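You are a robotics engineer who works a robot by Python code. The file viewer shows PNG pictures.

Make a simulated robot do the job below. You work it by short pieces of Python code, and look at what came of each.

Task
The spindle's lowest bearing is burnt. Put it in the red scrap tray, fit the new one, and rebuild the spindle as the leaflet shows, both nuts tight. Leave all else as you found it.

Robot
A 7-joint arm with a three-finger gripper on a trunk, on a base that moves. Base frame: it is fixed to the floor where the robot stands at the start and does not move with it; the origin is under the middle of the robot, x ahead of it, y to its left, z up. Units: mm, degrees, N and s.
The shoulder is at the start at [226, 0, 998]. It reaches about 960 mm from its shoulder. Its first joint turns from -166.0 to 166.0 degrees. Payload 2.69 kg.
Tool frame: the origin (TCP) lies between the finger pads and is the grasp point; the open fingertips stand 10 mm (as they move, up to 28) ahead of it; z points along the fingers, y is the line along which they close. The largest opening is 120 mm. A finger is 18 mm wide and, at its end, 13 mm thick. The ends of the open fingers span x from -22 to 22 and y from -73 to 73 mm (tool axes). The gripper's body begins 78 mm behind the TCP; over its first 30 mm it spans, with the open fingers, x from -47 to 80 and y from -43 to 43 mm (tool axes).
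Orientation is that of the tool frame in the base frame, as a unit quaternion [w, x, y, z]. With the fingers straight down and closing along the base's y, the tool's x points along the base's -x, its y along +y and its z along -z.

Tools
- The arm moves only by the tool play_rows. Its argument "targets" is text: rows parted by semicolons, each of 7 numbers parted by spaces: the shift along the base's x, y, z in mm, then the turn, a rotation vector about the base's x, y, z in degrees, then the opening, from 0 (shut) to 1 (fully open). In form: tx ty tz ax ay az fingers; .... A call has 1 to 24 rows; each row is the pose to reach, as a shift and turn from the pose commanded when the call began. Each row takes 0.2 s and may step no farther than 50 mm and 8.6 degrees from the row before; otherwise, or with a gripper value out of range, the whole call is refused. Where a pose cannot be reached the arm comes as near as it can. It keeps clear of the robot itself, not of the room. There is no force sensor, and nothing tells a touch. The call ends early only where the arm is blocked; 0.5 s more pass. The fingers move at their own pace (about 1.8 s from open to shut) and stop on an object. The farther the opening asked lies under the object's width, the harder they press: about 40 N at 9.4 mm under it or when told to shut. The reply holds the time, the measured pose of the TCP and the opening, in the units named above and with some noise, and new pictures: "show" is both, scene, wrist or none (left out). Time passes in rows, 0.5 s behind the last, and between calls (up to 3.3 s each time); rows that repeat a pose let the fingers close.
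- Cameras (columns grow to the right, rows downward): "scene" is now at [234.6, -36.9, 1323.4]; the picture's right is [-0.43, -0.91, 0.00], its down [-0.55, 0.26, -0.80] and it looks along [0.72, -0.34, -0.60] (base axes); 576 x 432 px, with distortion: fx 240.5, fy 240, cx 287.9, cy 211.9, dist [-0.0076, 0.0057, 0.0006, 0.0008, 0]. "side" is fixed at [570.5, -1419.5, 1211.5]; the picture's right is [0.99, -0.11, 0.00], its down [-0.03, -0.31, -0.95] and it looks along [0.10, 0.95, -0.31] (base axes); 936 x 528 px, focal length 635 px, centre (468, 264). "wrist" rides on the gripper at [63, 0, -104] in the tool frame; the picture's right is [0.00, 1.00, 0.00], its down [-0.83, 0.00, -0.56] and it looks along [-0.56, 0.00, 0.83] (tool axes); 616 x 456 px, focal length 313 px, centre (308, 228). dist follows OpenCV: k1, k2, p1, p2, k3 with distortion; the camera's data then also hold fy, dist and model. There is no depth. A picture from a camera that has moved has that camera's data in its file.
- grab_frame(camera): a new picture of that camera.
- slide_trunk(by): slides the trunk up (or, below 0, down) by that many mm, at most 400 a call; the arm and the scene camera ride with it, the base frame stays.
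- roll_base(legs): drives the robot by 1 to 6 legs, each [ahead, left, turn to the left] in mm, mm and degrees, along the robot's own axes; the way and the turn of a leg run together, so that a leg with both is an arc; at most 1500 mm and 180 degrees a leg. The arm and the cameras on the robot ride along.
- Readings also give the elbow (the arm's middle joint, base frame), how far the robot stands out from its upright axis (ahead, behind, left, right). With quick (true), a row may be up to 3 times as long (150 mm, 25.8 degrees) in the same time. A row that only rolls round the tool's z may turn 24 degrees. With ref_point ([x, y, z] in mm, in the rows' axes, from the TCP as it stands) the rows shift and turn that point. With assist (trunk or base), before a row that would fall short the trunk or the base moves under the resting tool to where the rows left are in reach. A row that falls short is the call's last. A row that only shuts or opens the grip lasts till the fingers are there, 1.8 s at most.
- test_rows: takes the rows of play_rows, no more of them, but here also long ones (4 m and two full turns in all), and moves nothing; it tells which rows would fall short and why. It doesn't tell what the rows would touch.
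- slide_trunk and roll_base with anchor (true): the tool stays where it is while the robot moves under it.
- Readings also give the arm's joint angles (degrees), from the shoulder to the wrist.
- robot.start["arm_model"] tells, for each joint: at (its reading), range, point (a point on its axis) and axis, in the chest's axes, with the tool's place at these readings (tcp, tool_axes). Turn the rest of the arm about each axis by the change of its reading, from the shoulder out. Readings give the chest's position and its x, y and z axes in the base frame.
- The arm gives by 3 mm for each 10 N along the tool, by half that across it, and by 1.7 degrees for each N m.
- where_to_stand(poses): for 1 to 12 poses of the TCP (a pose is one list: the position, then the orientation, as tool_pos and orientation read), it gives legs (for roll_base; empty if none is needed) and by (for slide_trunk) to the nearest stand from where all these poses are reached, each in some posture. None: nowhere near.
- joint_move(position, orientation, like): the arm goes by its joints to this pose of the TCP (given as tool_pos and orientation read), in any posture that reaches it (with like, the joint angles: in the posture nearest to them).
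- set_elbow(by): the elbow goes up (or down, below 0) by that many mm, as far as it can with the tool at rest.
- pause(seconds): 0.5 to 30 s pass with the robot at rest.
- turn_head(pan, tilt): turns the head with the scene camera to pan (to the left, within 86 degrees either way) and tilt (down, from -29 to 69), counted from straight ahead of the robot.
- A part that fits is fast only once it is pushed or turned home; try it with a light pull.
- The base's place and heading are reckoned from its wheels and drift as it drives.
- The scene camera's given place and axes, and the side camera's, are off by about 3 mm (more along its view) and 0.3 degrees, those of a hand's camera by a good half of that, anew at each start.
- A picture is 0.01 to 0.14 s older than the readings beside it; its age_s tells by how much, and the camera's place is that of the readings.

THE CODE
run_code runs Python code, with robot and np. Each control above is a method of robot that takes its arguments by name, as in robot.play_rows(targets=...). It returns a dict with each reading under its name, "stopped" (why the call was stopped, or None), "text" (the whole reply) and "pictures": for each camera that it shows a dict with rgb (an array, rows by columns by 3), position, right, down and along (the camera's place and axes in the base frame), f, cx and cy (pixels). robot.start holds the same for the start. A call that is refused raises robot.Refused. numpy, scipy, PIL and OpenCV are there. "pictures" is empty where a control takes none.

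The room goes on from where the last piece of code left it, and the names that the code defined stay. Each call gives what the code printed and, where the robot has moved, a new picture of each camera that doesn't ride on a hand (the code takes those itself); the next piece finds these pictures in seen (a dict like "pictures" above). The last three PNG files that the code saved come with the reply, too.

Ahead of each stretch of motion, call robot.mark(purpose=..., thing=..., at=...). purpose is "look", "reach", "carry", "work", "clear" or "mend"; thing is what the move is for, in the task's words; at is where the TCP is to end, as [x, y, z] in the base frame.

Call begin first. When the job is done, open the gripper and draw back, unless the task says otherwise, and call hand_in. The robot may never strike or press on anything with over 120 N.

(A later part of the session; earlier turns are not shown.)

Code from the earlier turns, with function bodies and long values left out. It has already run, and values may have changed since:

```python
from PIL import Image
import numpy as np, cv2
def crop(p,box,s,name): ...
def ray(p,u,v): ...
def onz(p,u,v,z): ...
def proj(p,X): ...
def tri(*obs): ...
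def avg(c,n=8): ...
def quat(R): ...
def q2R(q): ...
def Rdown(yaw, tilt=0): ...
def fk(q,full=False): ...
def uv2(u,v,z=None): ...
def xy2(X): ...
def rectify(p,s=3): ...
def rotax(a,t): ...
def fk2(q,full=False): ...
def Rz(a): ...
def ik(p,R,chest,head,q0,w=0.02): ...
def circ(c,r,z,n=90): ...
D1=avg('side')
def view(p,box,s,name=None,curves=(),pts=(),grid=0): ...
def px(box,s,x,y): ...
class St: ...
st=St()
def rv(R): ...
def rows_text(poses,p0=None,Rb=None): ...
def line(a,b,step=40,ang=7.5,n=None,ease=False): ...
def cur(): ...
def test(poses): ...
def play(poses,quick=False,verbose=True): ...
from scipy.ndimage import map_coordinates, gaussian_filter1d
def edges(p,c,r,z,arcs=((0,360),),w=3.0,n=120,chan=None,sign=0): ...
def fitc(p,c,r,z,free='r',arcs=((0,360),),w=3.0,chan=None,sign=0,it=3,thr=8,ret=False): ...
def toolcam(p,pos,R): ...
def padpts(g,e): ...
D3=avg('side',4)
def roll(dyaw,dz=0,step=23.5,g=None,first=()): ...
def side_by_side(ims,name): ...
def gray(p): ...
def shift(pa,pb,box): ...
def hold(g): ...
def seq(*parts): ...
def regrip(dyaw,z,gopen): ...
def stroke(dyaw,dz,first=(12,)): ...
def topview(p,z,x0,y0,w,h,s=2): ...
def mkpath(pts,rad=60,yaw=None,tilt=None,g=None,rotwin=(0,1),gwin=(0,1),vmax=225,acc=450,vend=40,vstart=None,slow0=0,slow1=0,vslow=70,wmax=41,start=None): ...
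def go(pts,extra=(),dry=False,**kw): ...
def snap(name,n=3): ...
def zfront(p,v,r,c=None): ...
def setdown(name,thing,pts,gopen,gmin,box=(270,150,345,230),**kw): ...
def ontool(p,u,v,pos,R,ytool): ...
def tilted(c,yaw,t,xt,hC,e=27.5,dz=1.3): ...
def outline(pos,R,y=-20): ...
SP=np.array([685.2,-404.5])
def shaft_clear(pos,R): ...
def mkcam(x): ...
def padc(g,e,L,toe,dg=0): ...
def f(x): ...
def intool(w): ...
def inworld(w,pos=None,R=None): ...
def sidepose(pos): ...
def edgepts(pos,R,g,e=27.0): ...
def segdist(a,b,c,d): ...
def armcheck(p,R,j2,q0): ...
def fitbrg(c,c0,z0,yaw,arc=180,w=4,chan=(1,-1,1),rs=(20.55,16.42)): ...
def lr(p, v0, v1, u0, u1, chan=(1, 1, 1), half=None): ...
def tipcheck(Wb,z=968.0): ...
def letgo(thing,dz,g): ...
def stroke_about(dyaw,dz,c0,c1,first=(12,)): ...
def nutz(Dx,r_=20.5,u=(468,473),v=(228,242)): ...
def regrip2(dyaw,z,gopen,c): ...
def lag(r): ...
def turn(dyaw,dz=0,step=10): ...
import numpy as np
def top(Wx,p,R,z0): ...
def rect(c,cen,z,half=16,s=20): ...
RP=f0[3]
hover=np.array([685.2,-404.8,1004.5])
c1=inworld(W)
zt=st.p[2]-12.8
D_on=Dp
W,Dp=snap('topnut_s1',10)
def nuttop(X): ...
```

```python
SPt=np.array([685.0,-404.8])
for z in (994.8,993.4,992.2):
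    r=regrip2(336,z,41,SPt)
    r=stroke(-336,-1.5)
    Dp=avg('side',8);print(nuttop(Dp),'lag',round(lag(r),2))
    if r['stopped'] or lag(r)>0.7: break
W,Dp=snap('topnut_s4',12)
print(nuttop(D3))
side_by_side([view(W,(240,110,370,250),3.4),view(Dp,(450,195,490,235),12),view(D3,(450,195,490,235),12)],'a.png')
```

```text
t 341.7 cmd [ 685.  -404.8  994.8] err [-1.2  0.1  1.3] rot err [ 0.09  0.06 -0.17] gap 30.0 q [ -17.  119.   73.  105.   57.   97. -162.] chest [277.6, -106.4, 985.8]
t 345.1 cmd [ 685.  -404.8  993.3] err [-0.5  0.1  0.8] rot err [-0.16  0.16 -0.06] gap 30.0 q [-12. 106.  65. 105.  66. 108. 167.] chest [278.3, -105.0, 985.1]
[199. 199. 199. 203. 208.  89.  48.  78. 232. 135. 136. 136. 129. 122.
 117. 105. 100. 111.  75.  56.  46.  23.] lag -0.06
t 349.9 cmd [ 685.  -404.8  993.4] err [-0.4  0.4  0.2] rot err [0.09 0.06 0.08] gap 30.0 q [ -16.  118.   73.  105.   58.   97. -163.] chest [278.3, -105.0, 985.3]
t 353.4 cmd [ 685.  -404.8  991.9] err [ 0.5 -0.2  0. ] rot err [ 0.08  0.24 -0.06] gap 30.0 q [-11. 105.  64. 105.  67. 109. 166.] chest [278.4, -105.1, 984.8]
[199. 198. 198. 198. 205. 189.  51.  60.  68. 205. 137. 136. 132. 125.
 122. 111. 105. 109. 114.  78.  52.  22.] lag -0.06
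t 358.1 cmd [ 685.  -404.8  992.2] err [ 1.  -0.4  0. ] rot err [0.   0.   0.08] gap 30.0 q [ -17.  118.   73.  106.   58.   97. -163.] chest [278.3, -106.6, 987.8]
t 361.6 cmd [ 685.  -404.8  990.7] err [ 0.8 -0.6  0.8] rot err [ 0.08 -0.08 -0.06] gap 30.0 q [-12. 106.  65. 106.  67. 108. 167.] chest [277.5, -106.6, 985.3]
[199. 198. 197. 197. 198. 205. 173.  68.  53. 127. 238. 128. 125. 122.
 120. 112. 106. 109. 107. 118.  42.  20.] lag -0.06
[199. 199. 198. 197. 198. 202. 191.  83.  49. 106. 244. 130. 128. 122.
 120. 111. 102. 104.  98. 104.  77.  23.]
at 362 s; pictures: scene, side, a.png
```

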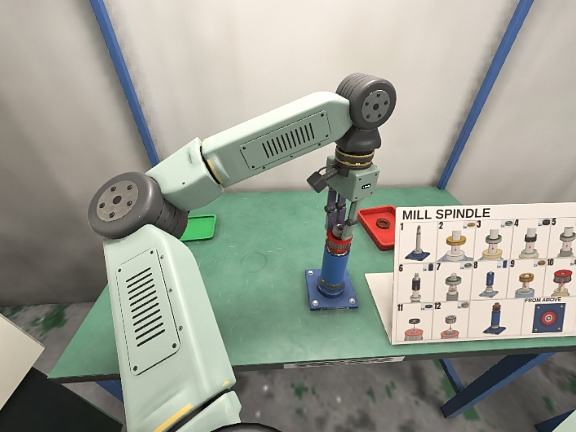

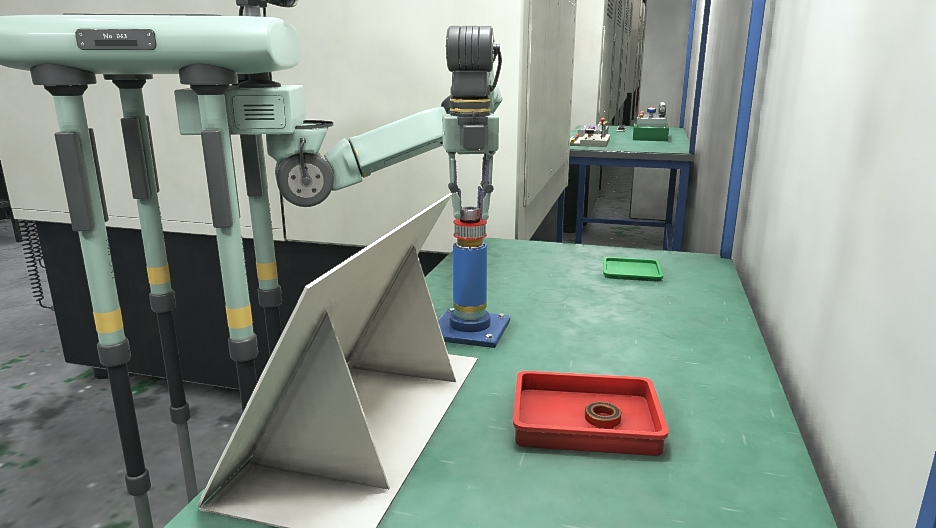

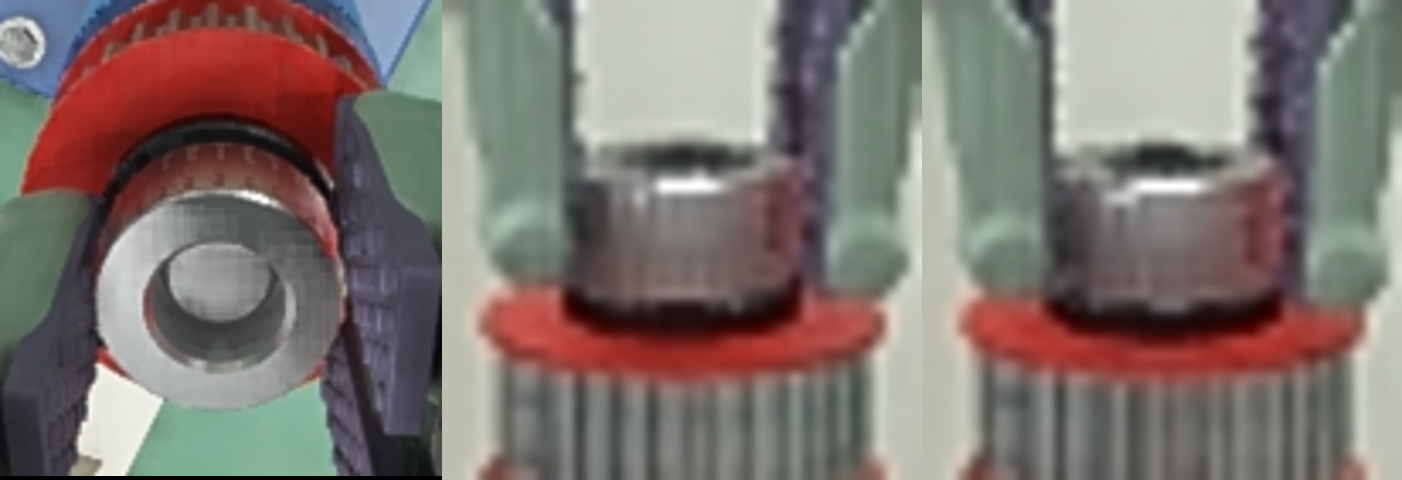

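```python
def knurl(Wx,zc,r=15.5,span=55):
    c=inworld(Wx);f=fitc(c,SP,15.15,977.5,free='z',w=4,it=4)
    d=np.array(c['position'][:2])-f[:2];a0=np.degrees(np.arctan2(d[1],d[0]))
    A=a0+np.arange(-span,span,.25);Z=f[2]-np.arange(2,17,.25)
    AA,ZZ=np.meshgrid(np.radians(A),Z)
    P=np.stack([f[0]+r*np.cos(AA).ravel(),f[1]+r*np.sin(AA).ravel(),ZZ.ravel()],1)
    uv=proj(c,P).reshape(*AA.shape,2).astype(np.float32)-.5
    im=cv2.remap(c['rgb'],uv[...,0],uv[...,1],cv2.INTER_CUBIC)
    g=im.astype(float).mean(2)[12:50].mean(0);g=g-gaussian_filter1d(g,24)
    N=np.arange(16,70);amp=np.array([np.sum(g*np.hanning(len(g))*np.exp(-1j*n*np.radians(A))) for n in N])
    return im,N,amp,f,a0
W=avg('wrist',16);Dp=avg('side',24);D_s4=Dp
im,N,amp,f,a0=knurl(W,0)
k=np.abs(amp).argmax();print(N[k],np.round(np.abs(amp[k-3:k+4])),np.degrees(np.angle(amp[k])),f,a0)
K4=(im,N,amp,f,a0)
Image.fromarray(im).resize((im.shape[1]*3,im.shape[0]*5),Image.BICUBIC).save('a.png')
```

```text
28 [273. 348. 397. 413. 391. 335. 256.] -52.98712865680543 [ 685.2  -404.    978.37   15.15    0.21    0.72] 91.19305833390031
at 362 s; pictures: a.png
```

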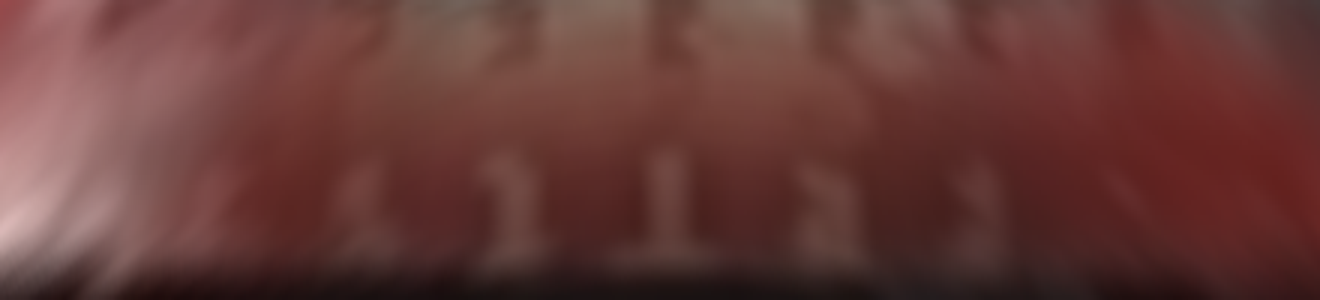

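```python
r=regrip2(258,991.0,41,np.array([684.8,-404.7]))
r=turn(-200,-0.6,step=20)
W=avg('wrist',16);D_s5=avg('side',16);K5=knurl(W,0);W5=W
r=turn(-57.9,-0.1,step=14.5)
W=avg('wrist',16);D_s6=avg('side',24);K6=knurl(W,0);W6=W
for K in (K4,K5,K6):
    im,N,amp,f,a0=K;a=amp[list(N).index(28)];print('amp',round(abs(a)),'world phase',round(np.degrees(np.angle(a))),'hand phase',round(np.degrees(np.angle(a*np.exp(1j*28*np.radians(a0))))),f,a0)
for X in (D_s4,D_s6,D3): print(nuttop(X))
Image.fromarray(np.vstack([K[0] for K in (K4,K5,K6)])).resize((440*3,180*4),Image.BICUBIC).save('a.png')
side_by_side([view(X,(450,195,490,235),12) for X in (D_s4,D_s6,D3)],'b.png')
```

```text
t 365.5 cmd [ 684.8 -404.7  991. ] err [ 1.2 -0.7  0.3] rot err [ 0.09 -0.24  0.02] gap 30.0 q [-16. 116.  72. 106.  60.  99. -86.] chest [277.7, -106.4, 985.5]
t 367.9 cmd [ 684.8 -404.7  990.4] err [-0.3 -0.5 -0.3] rot err [0.03 0.11 0.45] gap 30.0 q [-12. 108.  66. 106.  66. 107. 109.] chest [277.5, -107.2, 985.2]
  lag 0.45 J7 109.1
t 369.2 cmd [ 684.8 -404.7  990.3] err [-0.1  0.  -0.1] rot err [0.16 0.16 0.33] gap 30.0 q [-12. 106.  65. 106.  66. 108. 167.] chest [277.2, -107.0, 984.4]
  lag 0.33 J7 166.6
amp 413 world phase -53 hand phase -20 [ 685.2  -404.    978.37   15.15    0.21    0.72] 91.19305833390031
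amp 401 world phase 174 hand phase 34 [ 683.77 -403.76  979.64   15.15    0.16    0.78] 149.25340463039475
amp 422 world phase 152 hand phase -161 [ 685.41 -403.84  978.95   15.15    0.16    0.68] 91.66843375604537
[199. 198. 198. 197. 198. 205. 173.  68.  53. 127. 238. 128. 125. 122.
 120. 112. 106. 109. 107. 118.  42.  20.]
[199. 198. 198. 197. 197. 202. 191.  76.  56.  89. 236. 135. 134. 127.
 125. 116. 108. 110. 106. 116.  55.  20.]
[199. 199. 198. 197. 198. 202. 191.  83.  49. 106. 244. 130. 128. 122.
 120. 111. 102. 104.  98. 104.  77.  23.]
at 369 s; pictures: scene, side, a.png, b.png
```

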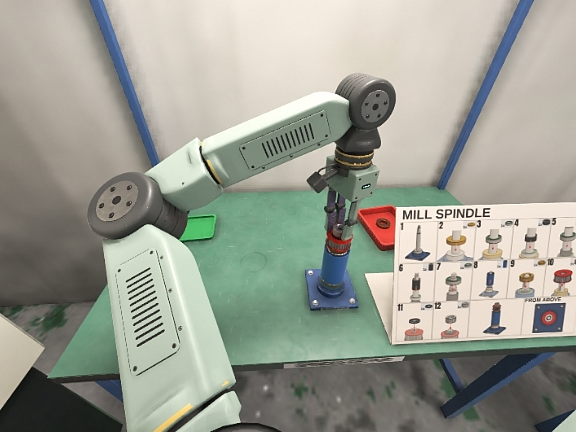

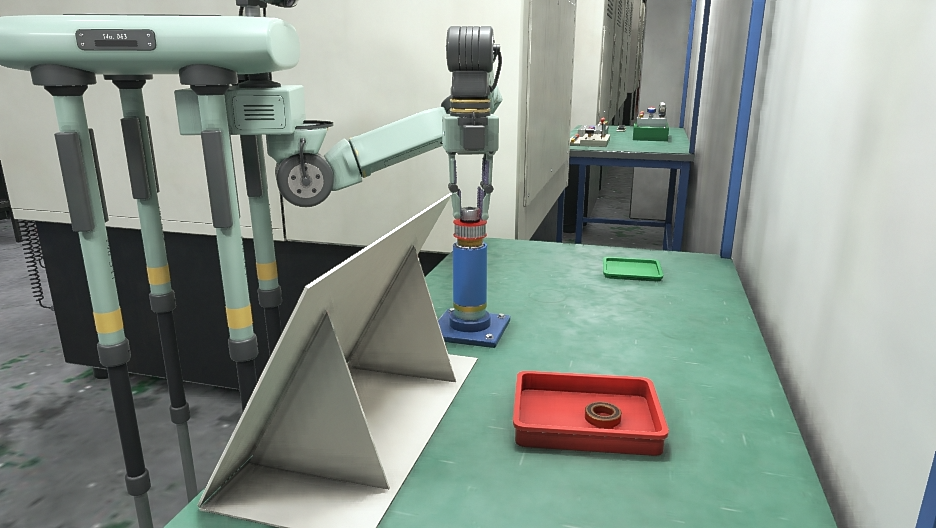

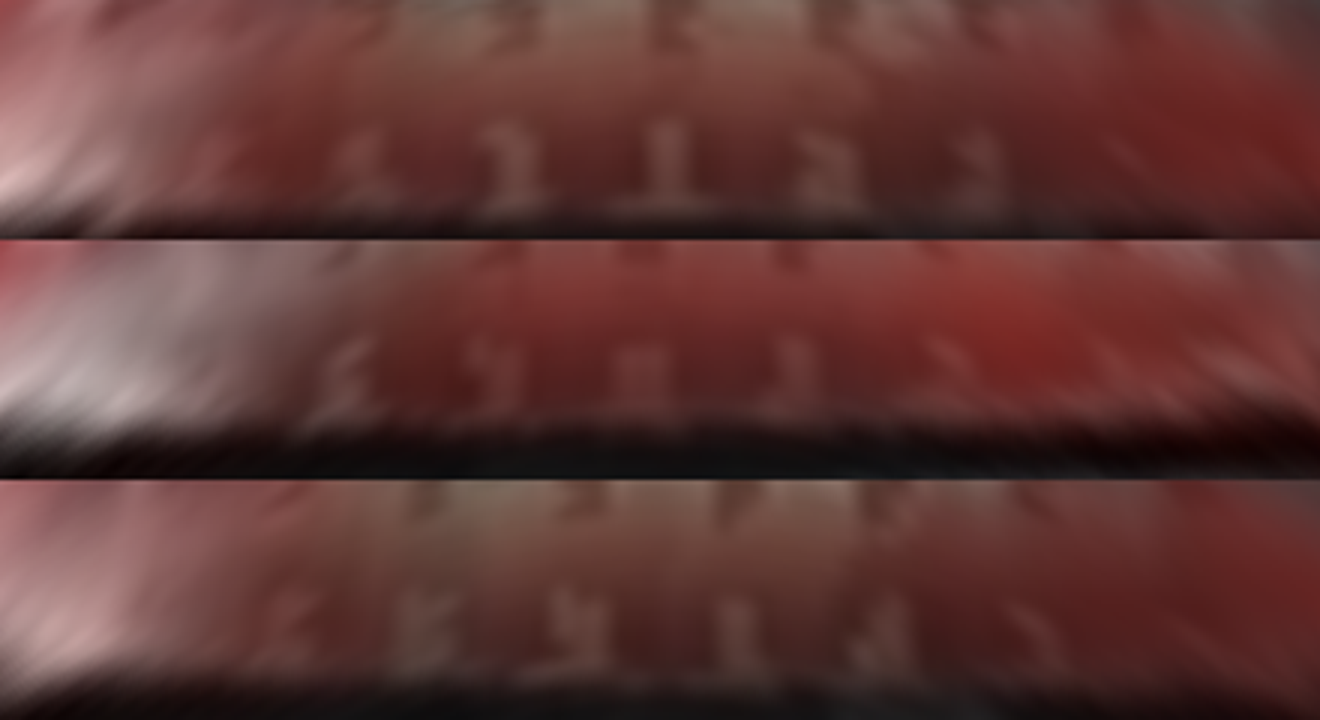

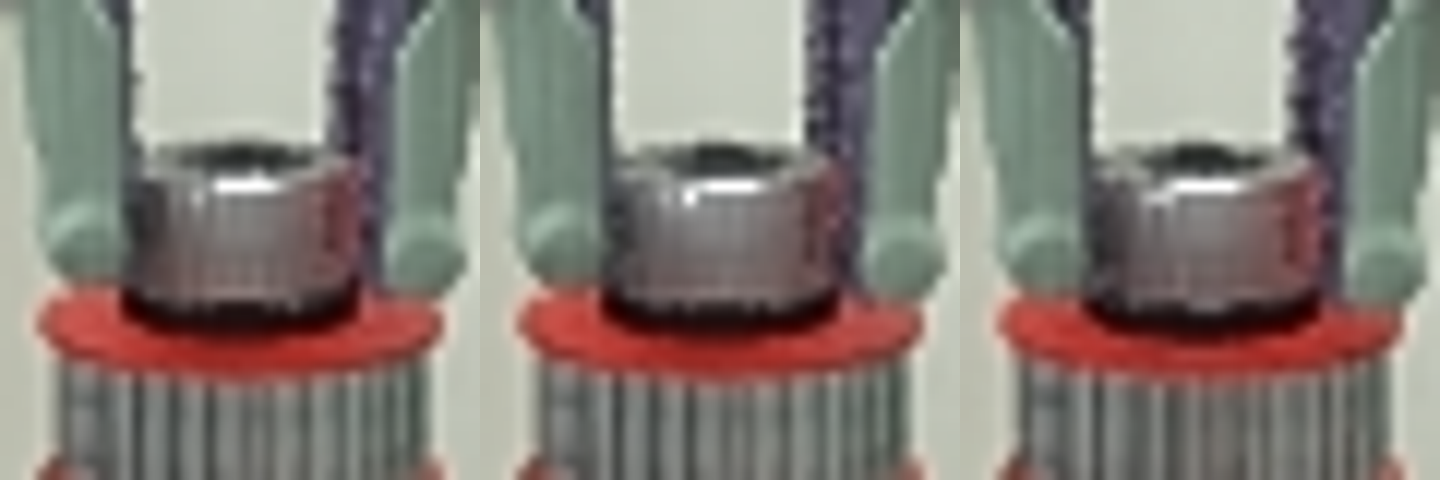

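```python
letgo("the top nut",0.6,44)
end=np.array([640.,-270,1120])
robot.mark(purpose="clear",thing="the spindle",at=list(end))
r=go([[*st.p[:2],1080],end],rad=[(45,70)],yaw=-25,g=120,rotwin=(45,1.0),gwin=(30,1.0),slow0=15,slow1=10,vmax=160)
Dend=avg('side',16);Send=avg('scene',8);Wend=avg('wrist',4)
side_by_side([view(X,(430,190,520,355),6) for X in (D1,Dend)],'a.png')
s0=robot.start['pictures']
print(list(s0.keys()))
ims=[view(s0['side'],(180,170,780,528),1.3),view(Dend,(180,170,780,528),1.3)]
side_by_side(ims,'b.png')
view(Send,(130,170,576,380),3,'c.png')
for box in [(455,205,486,224),(452,218,488,246),(450,300,490,330),(200,440,330,510),(520,365,670,400),(600,252,668,284)]:
    print(box,shift(D1,Dend,box))
```

```text
t 369.8 cmd [ 684.8 -404.7  990.9] err [ 1.1  0.1 -0.8] rot err [0.16 0.16 0.33] gap 43.9 q [-12. 106.  65. 105.  66. 108. 167.] chest [277.5, -107.1, 984.4]
t 372.4 cmd [ 640. -270. 1120.] err [ 1.  -0.1  0. ] rot err [-0.02 -0.11 -0.29] gap 120.0 q [-38. 122.  48. 108.  43. 112. 114.] chest [277.0, -105.8, 984.9]
['scene', 'wrist', 'side']
(455, 205, 486, 224) (np.float64(0.0), np.float64(0.0), 0.99)
(452, 218, 488, 246) (np.float64(0.0), np.float64(0.0), 0.97)
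(450, 300, 490, 330) (np.float64(0.0), np.float64(0.0), 0.98)
(200, 440, 330, 510) (np.float64(0.0), np.float64(0.0), 1.0)
(520, 365, 670, 400) (np.float64(0.0), np.float64(0.0), 1.0)
(600, 252, 668, 284) (np.float64(0.0), np.float64(0.09999999999999964), 0.84)
at 372 s; pictures: scene, side, a.png, b.png, c.png
```

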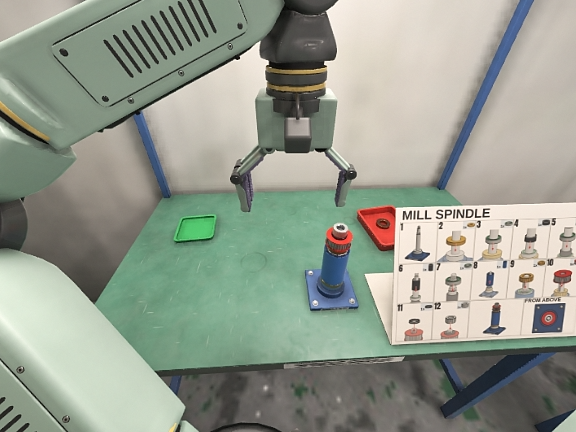

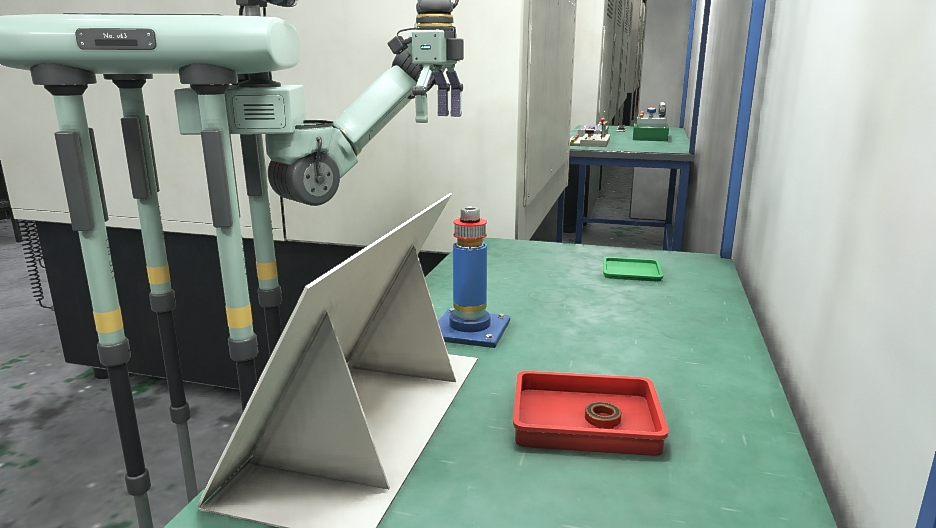

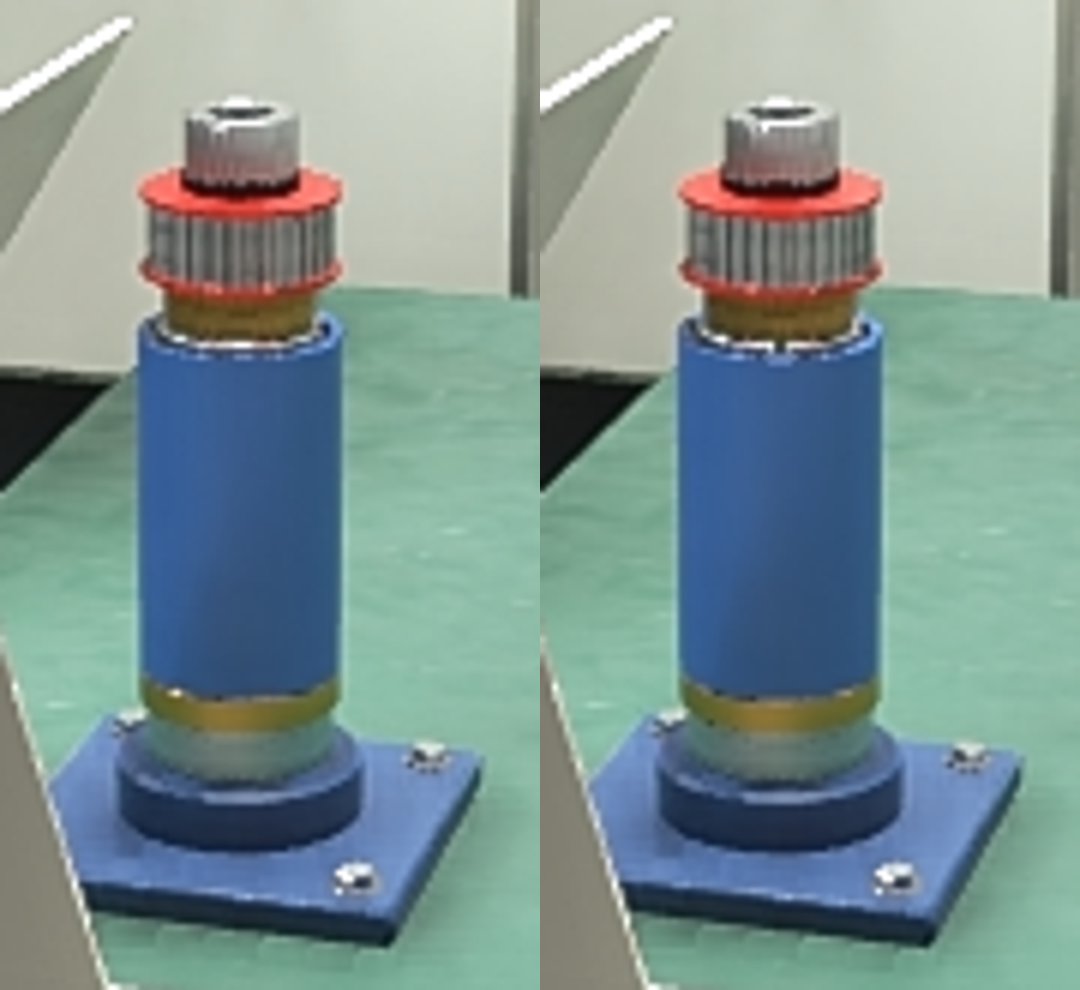

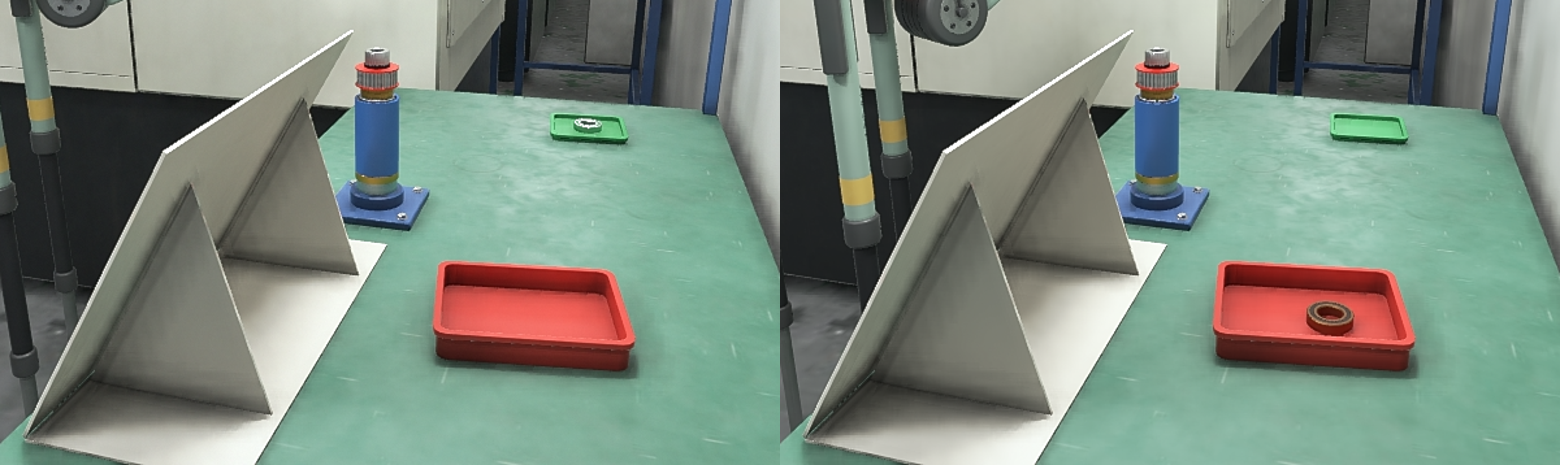

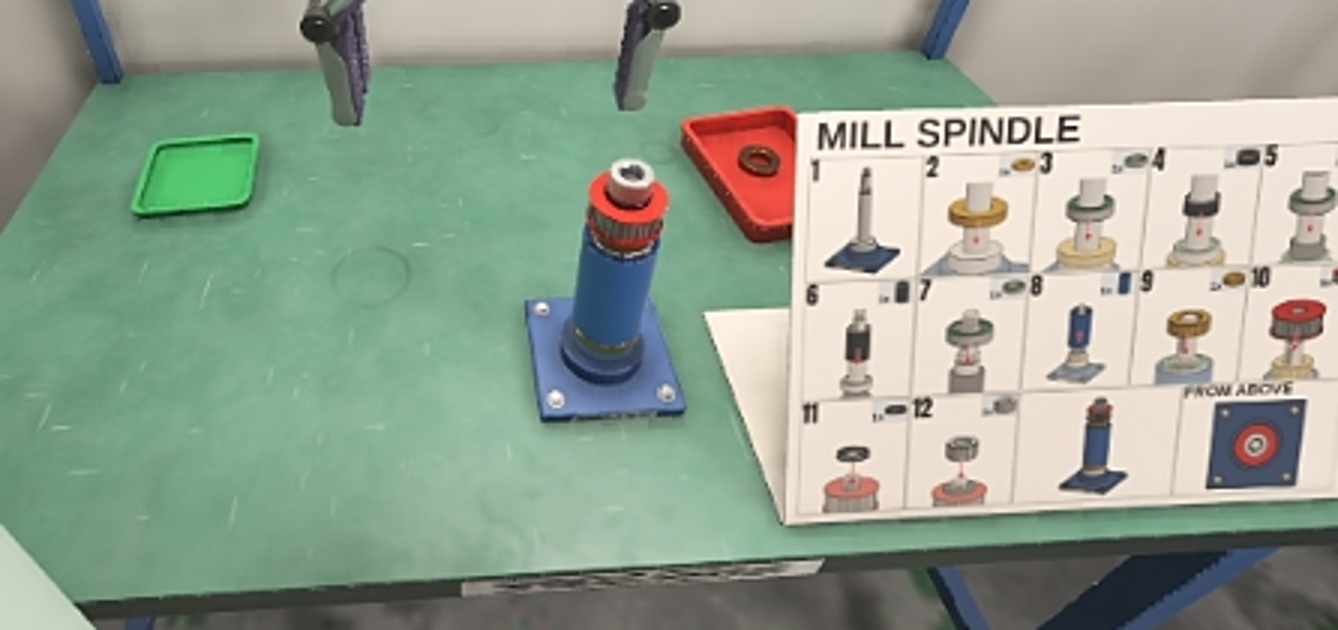

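Request:
hand_in()

```text
Handed in.
```

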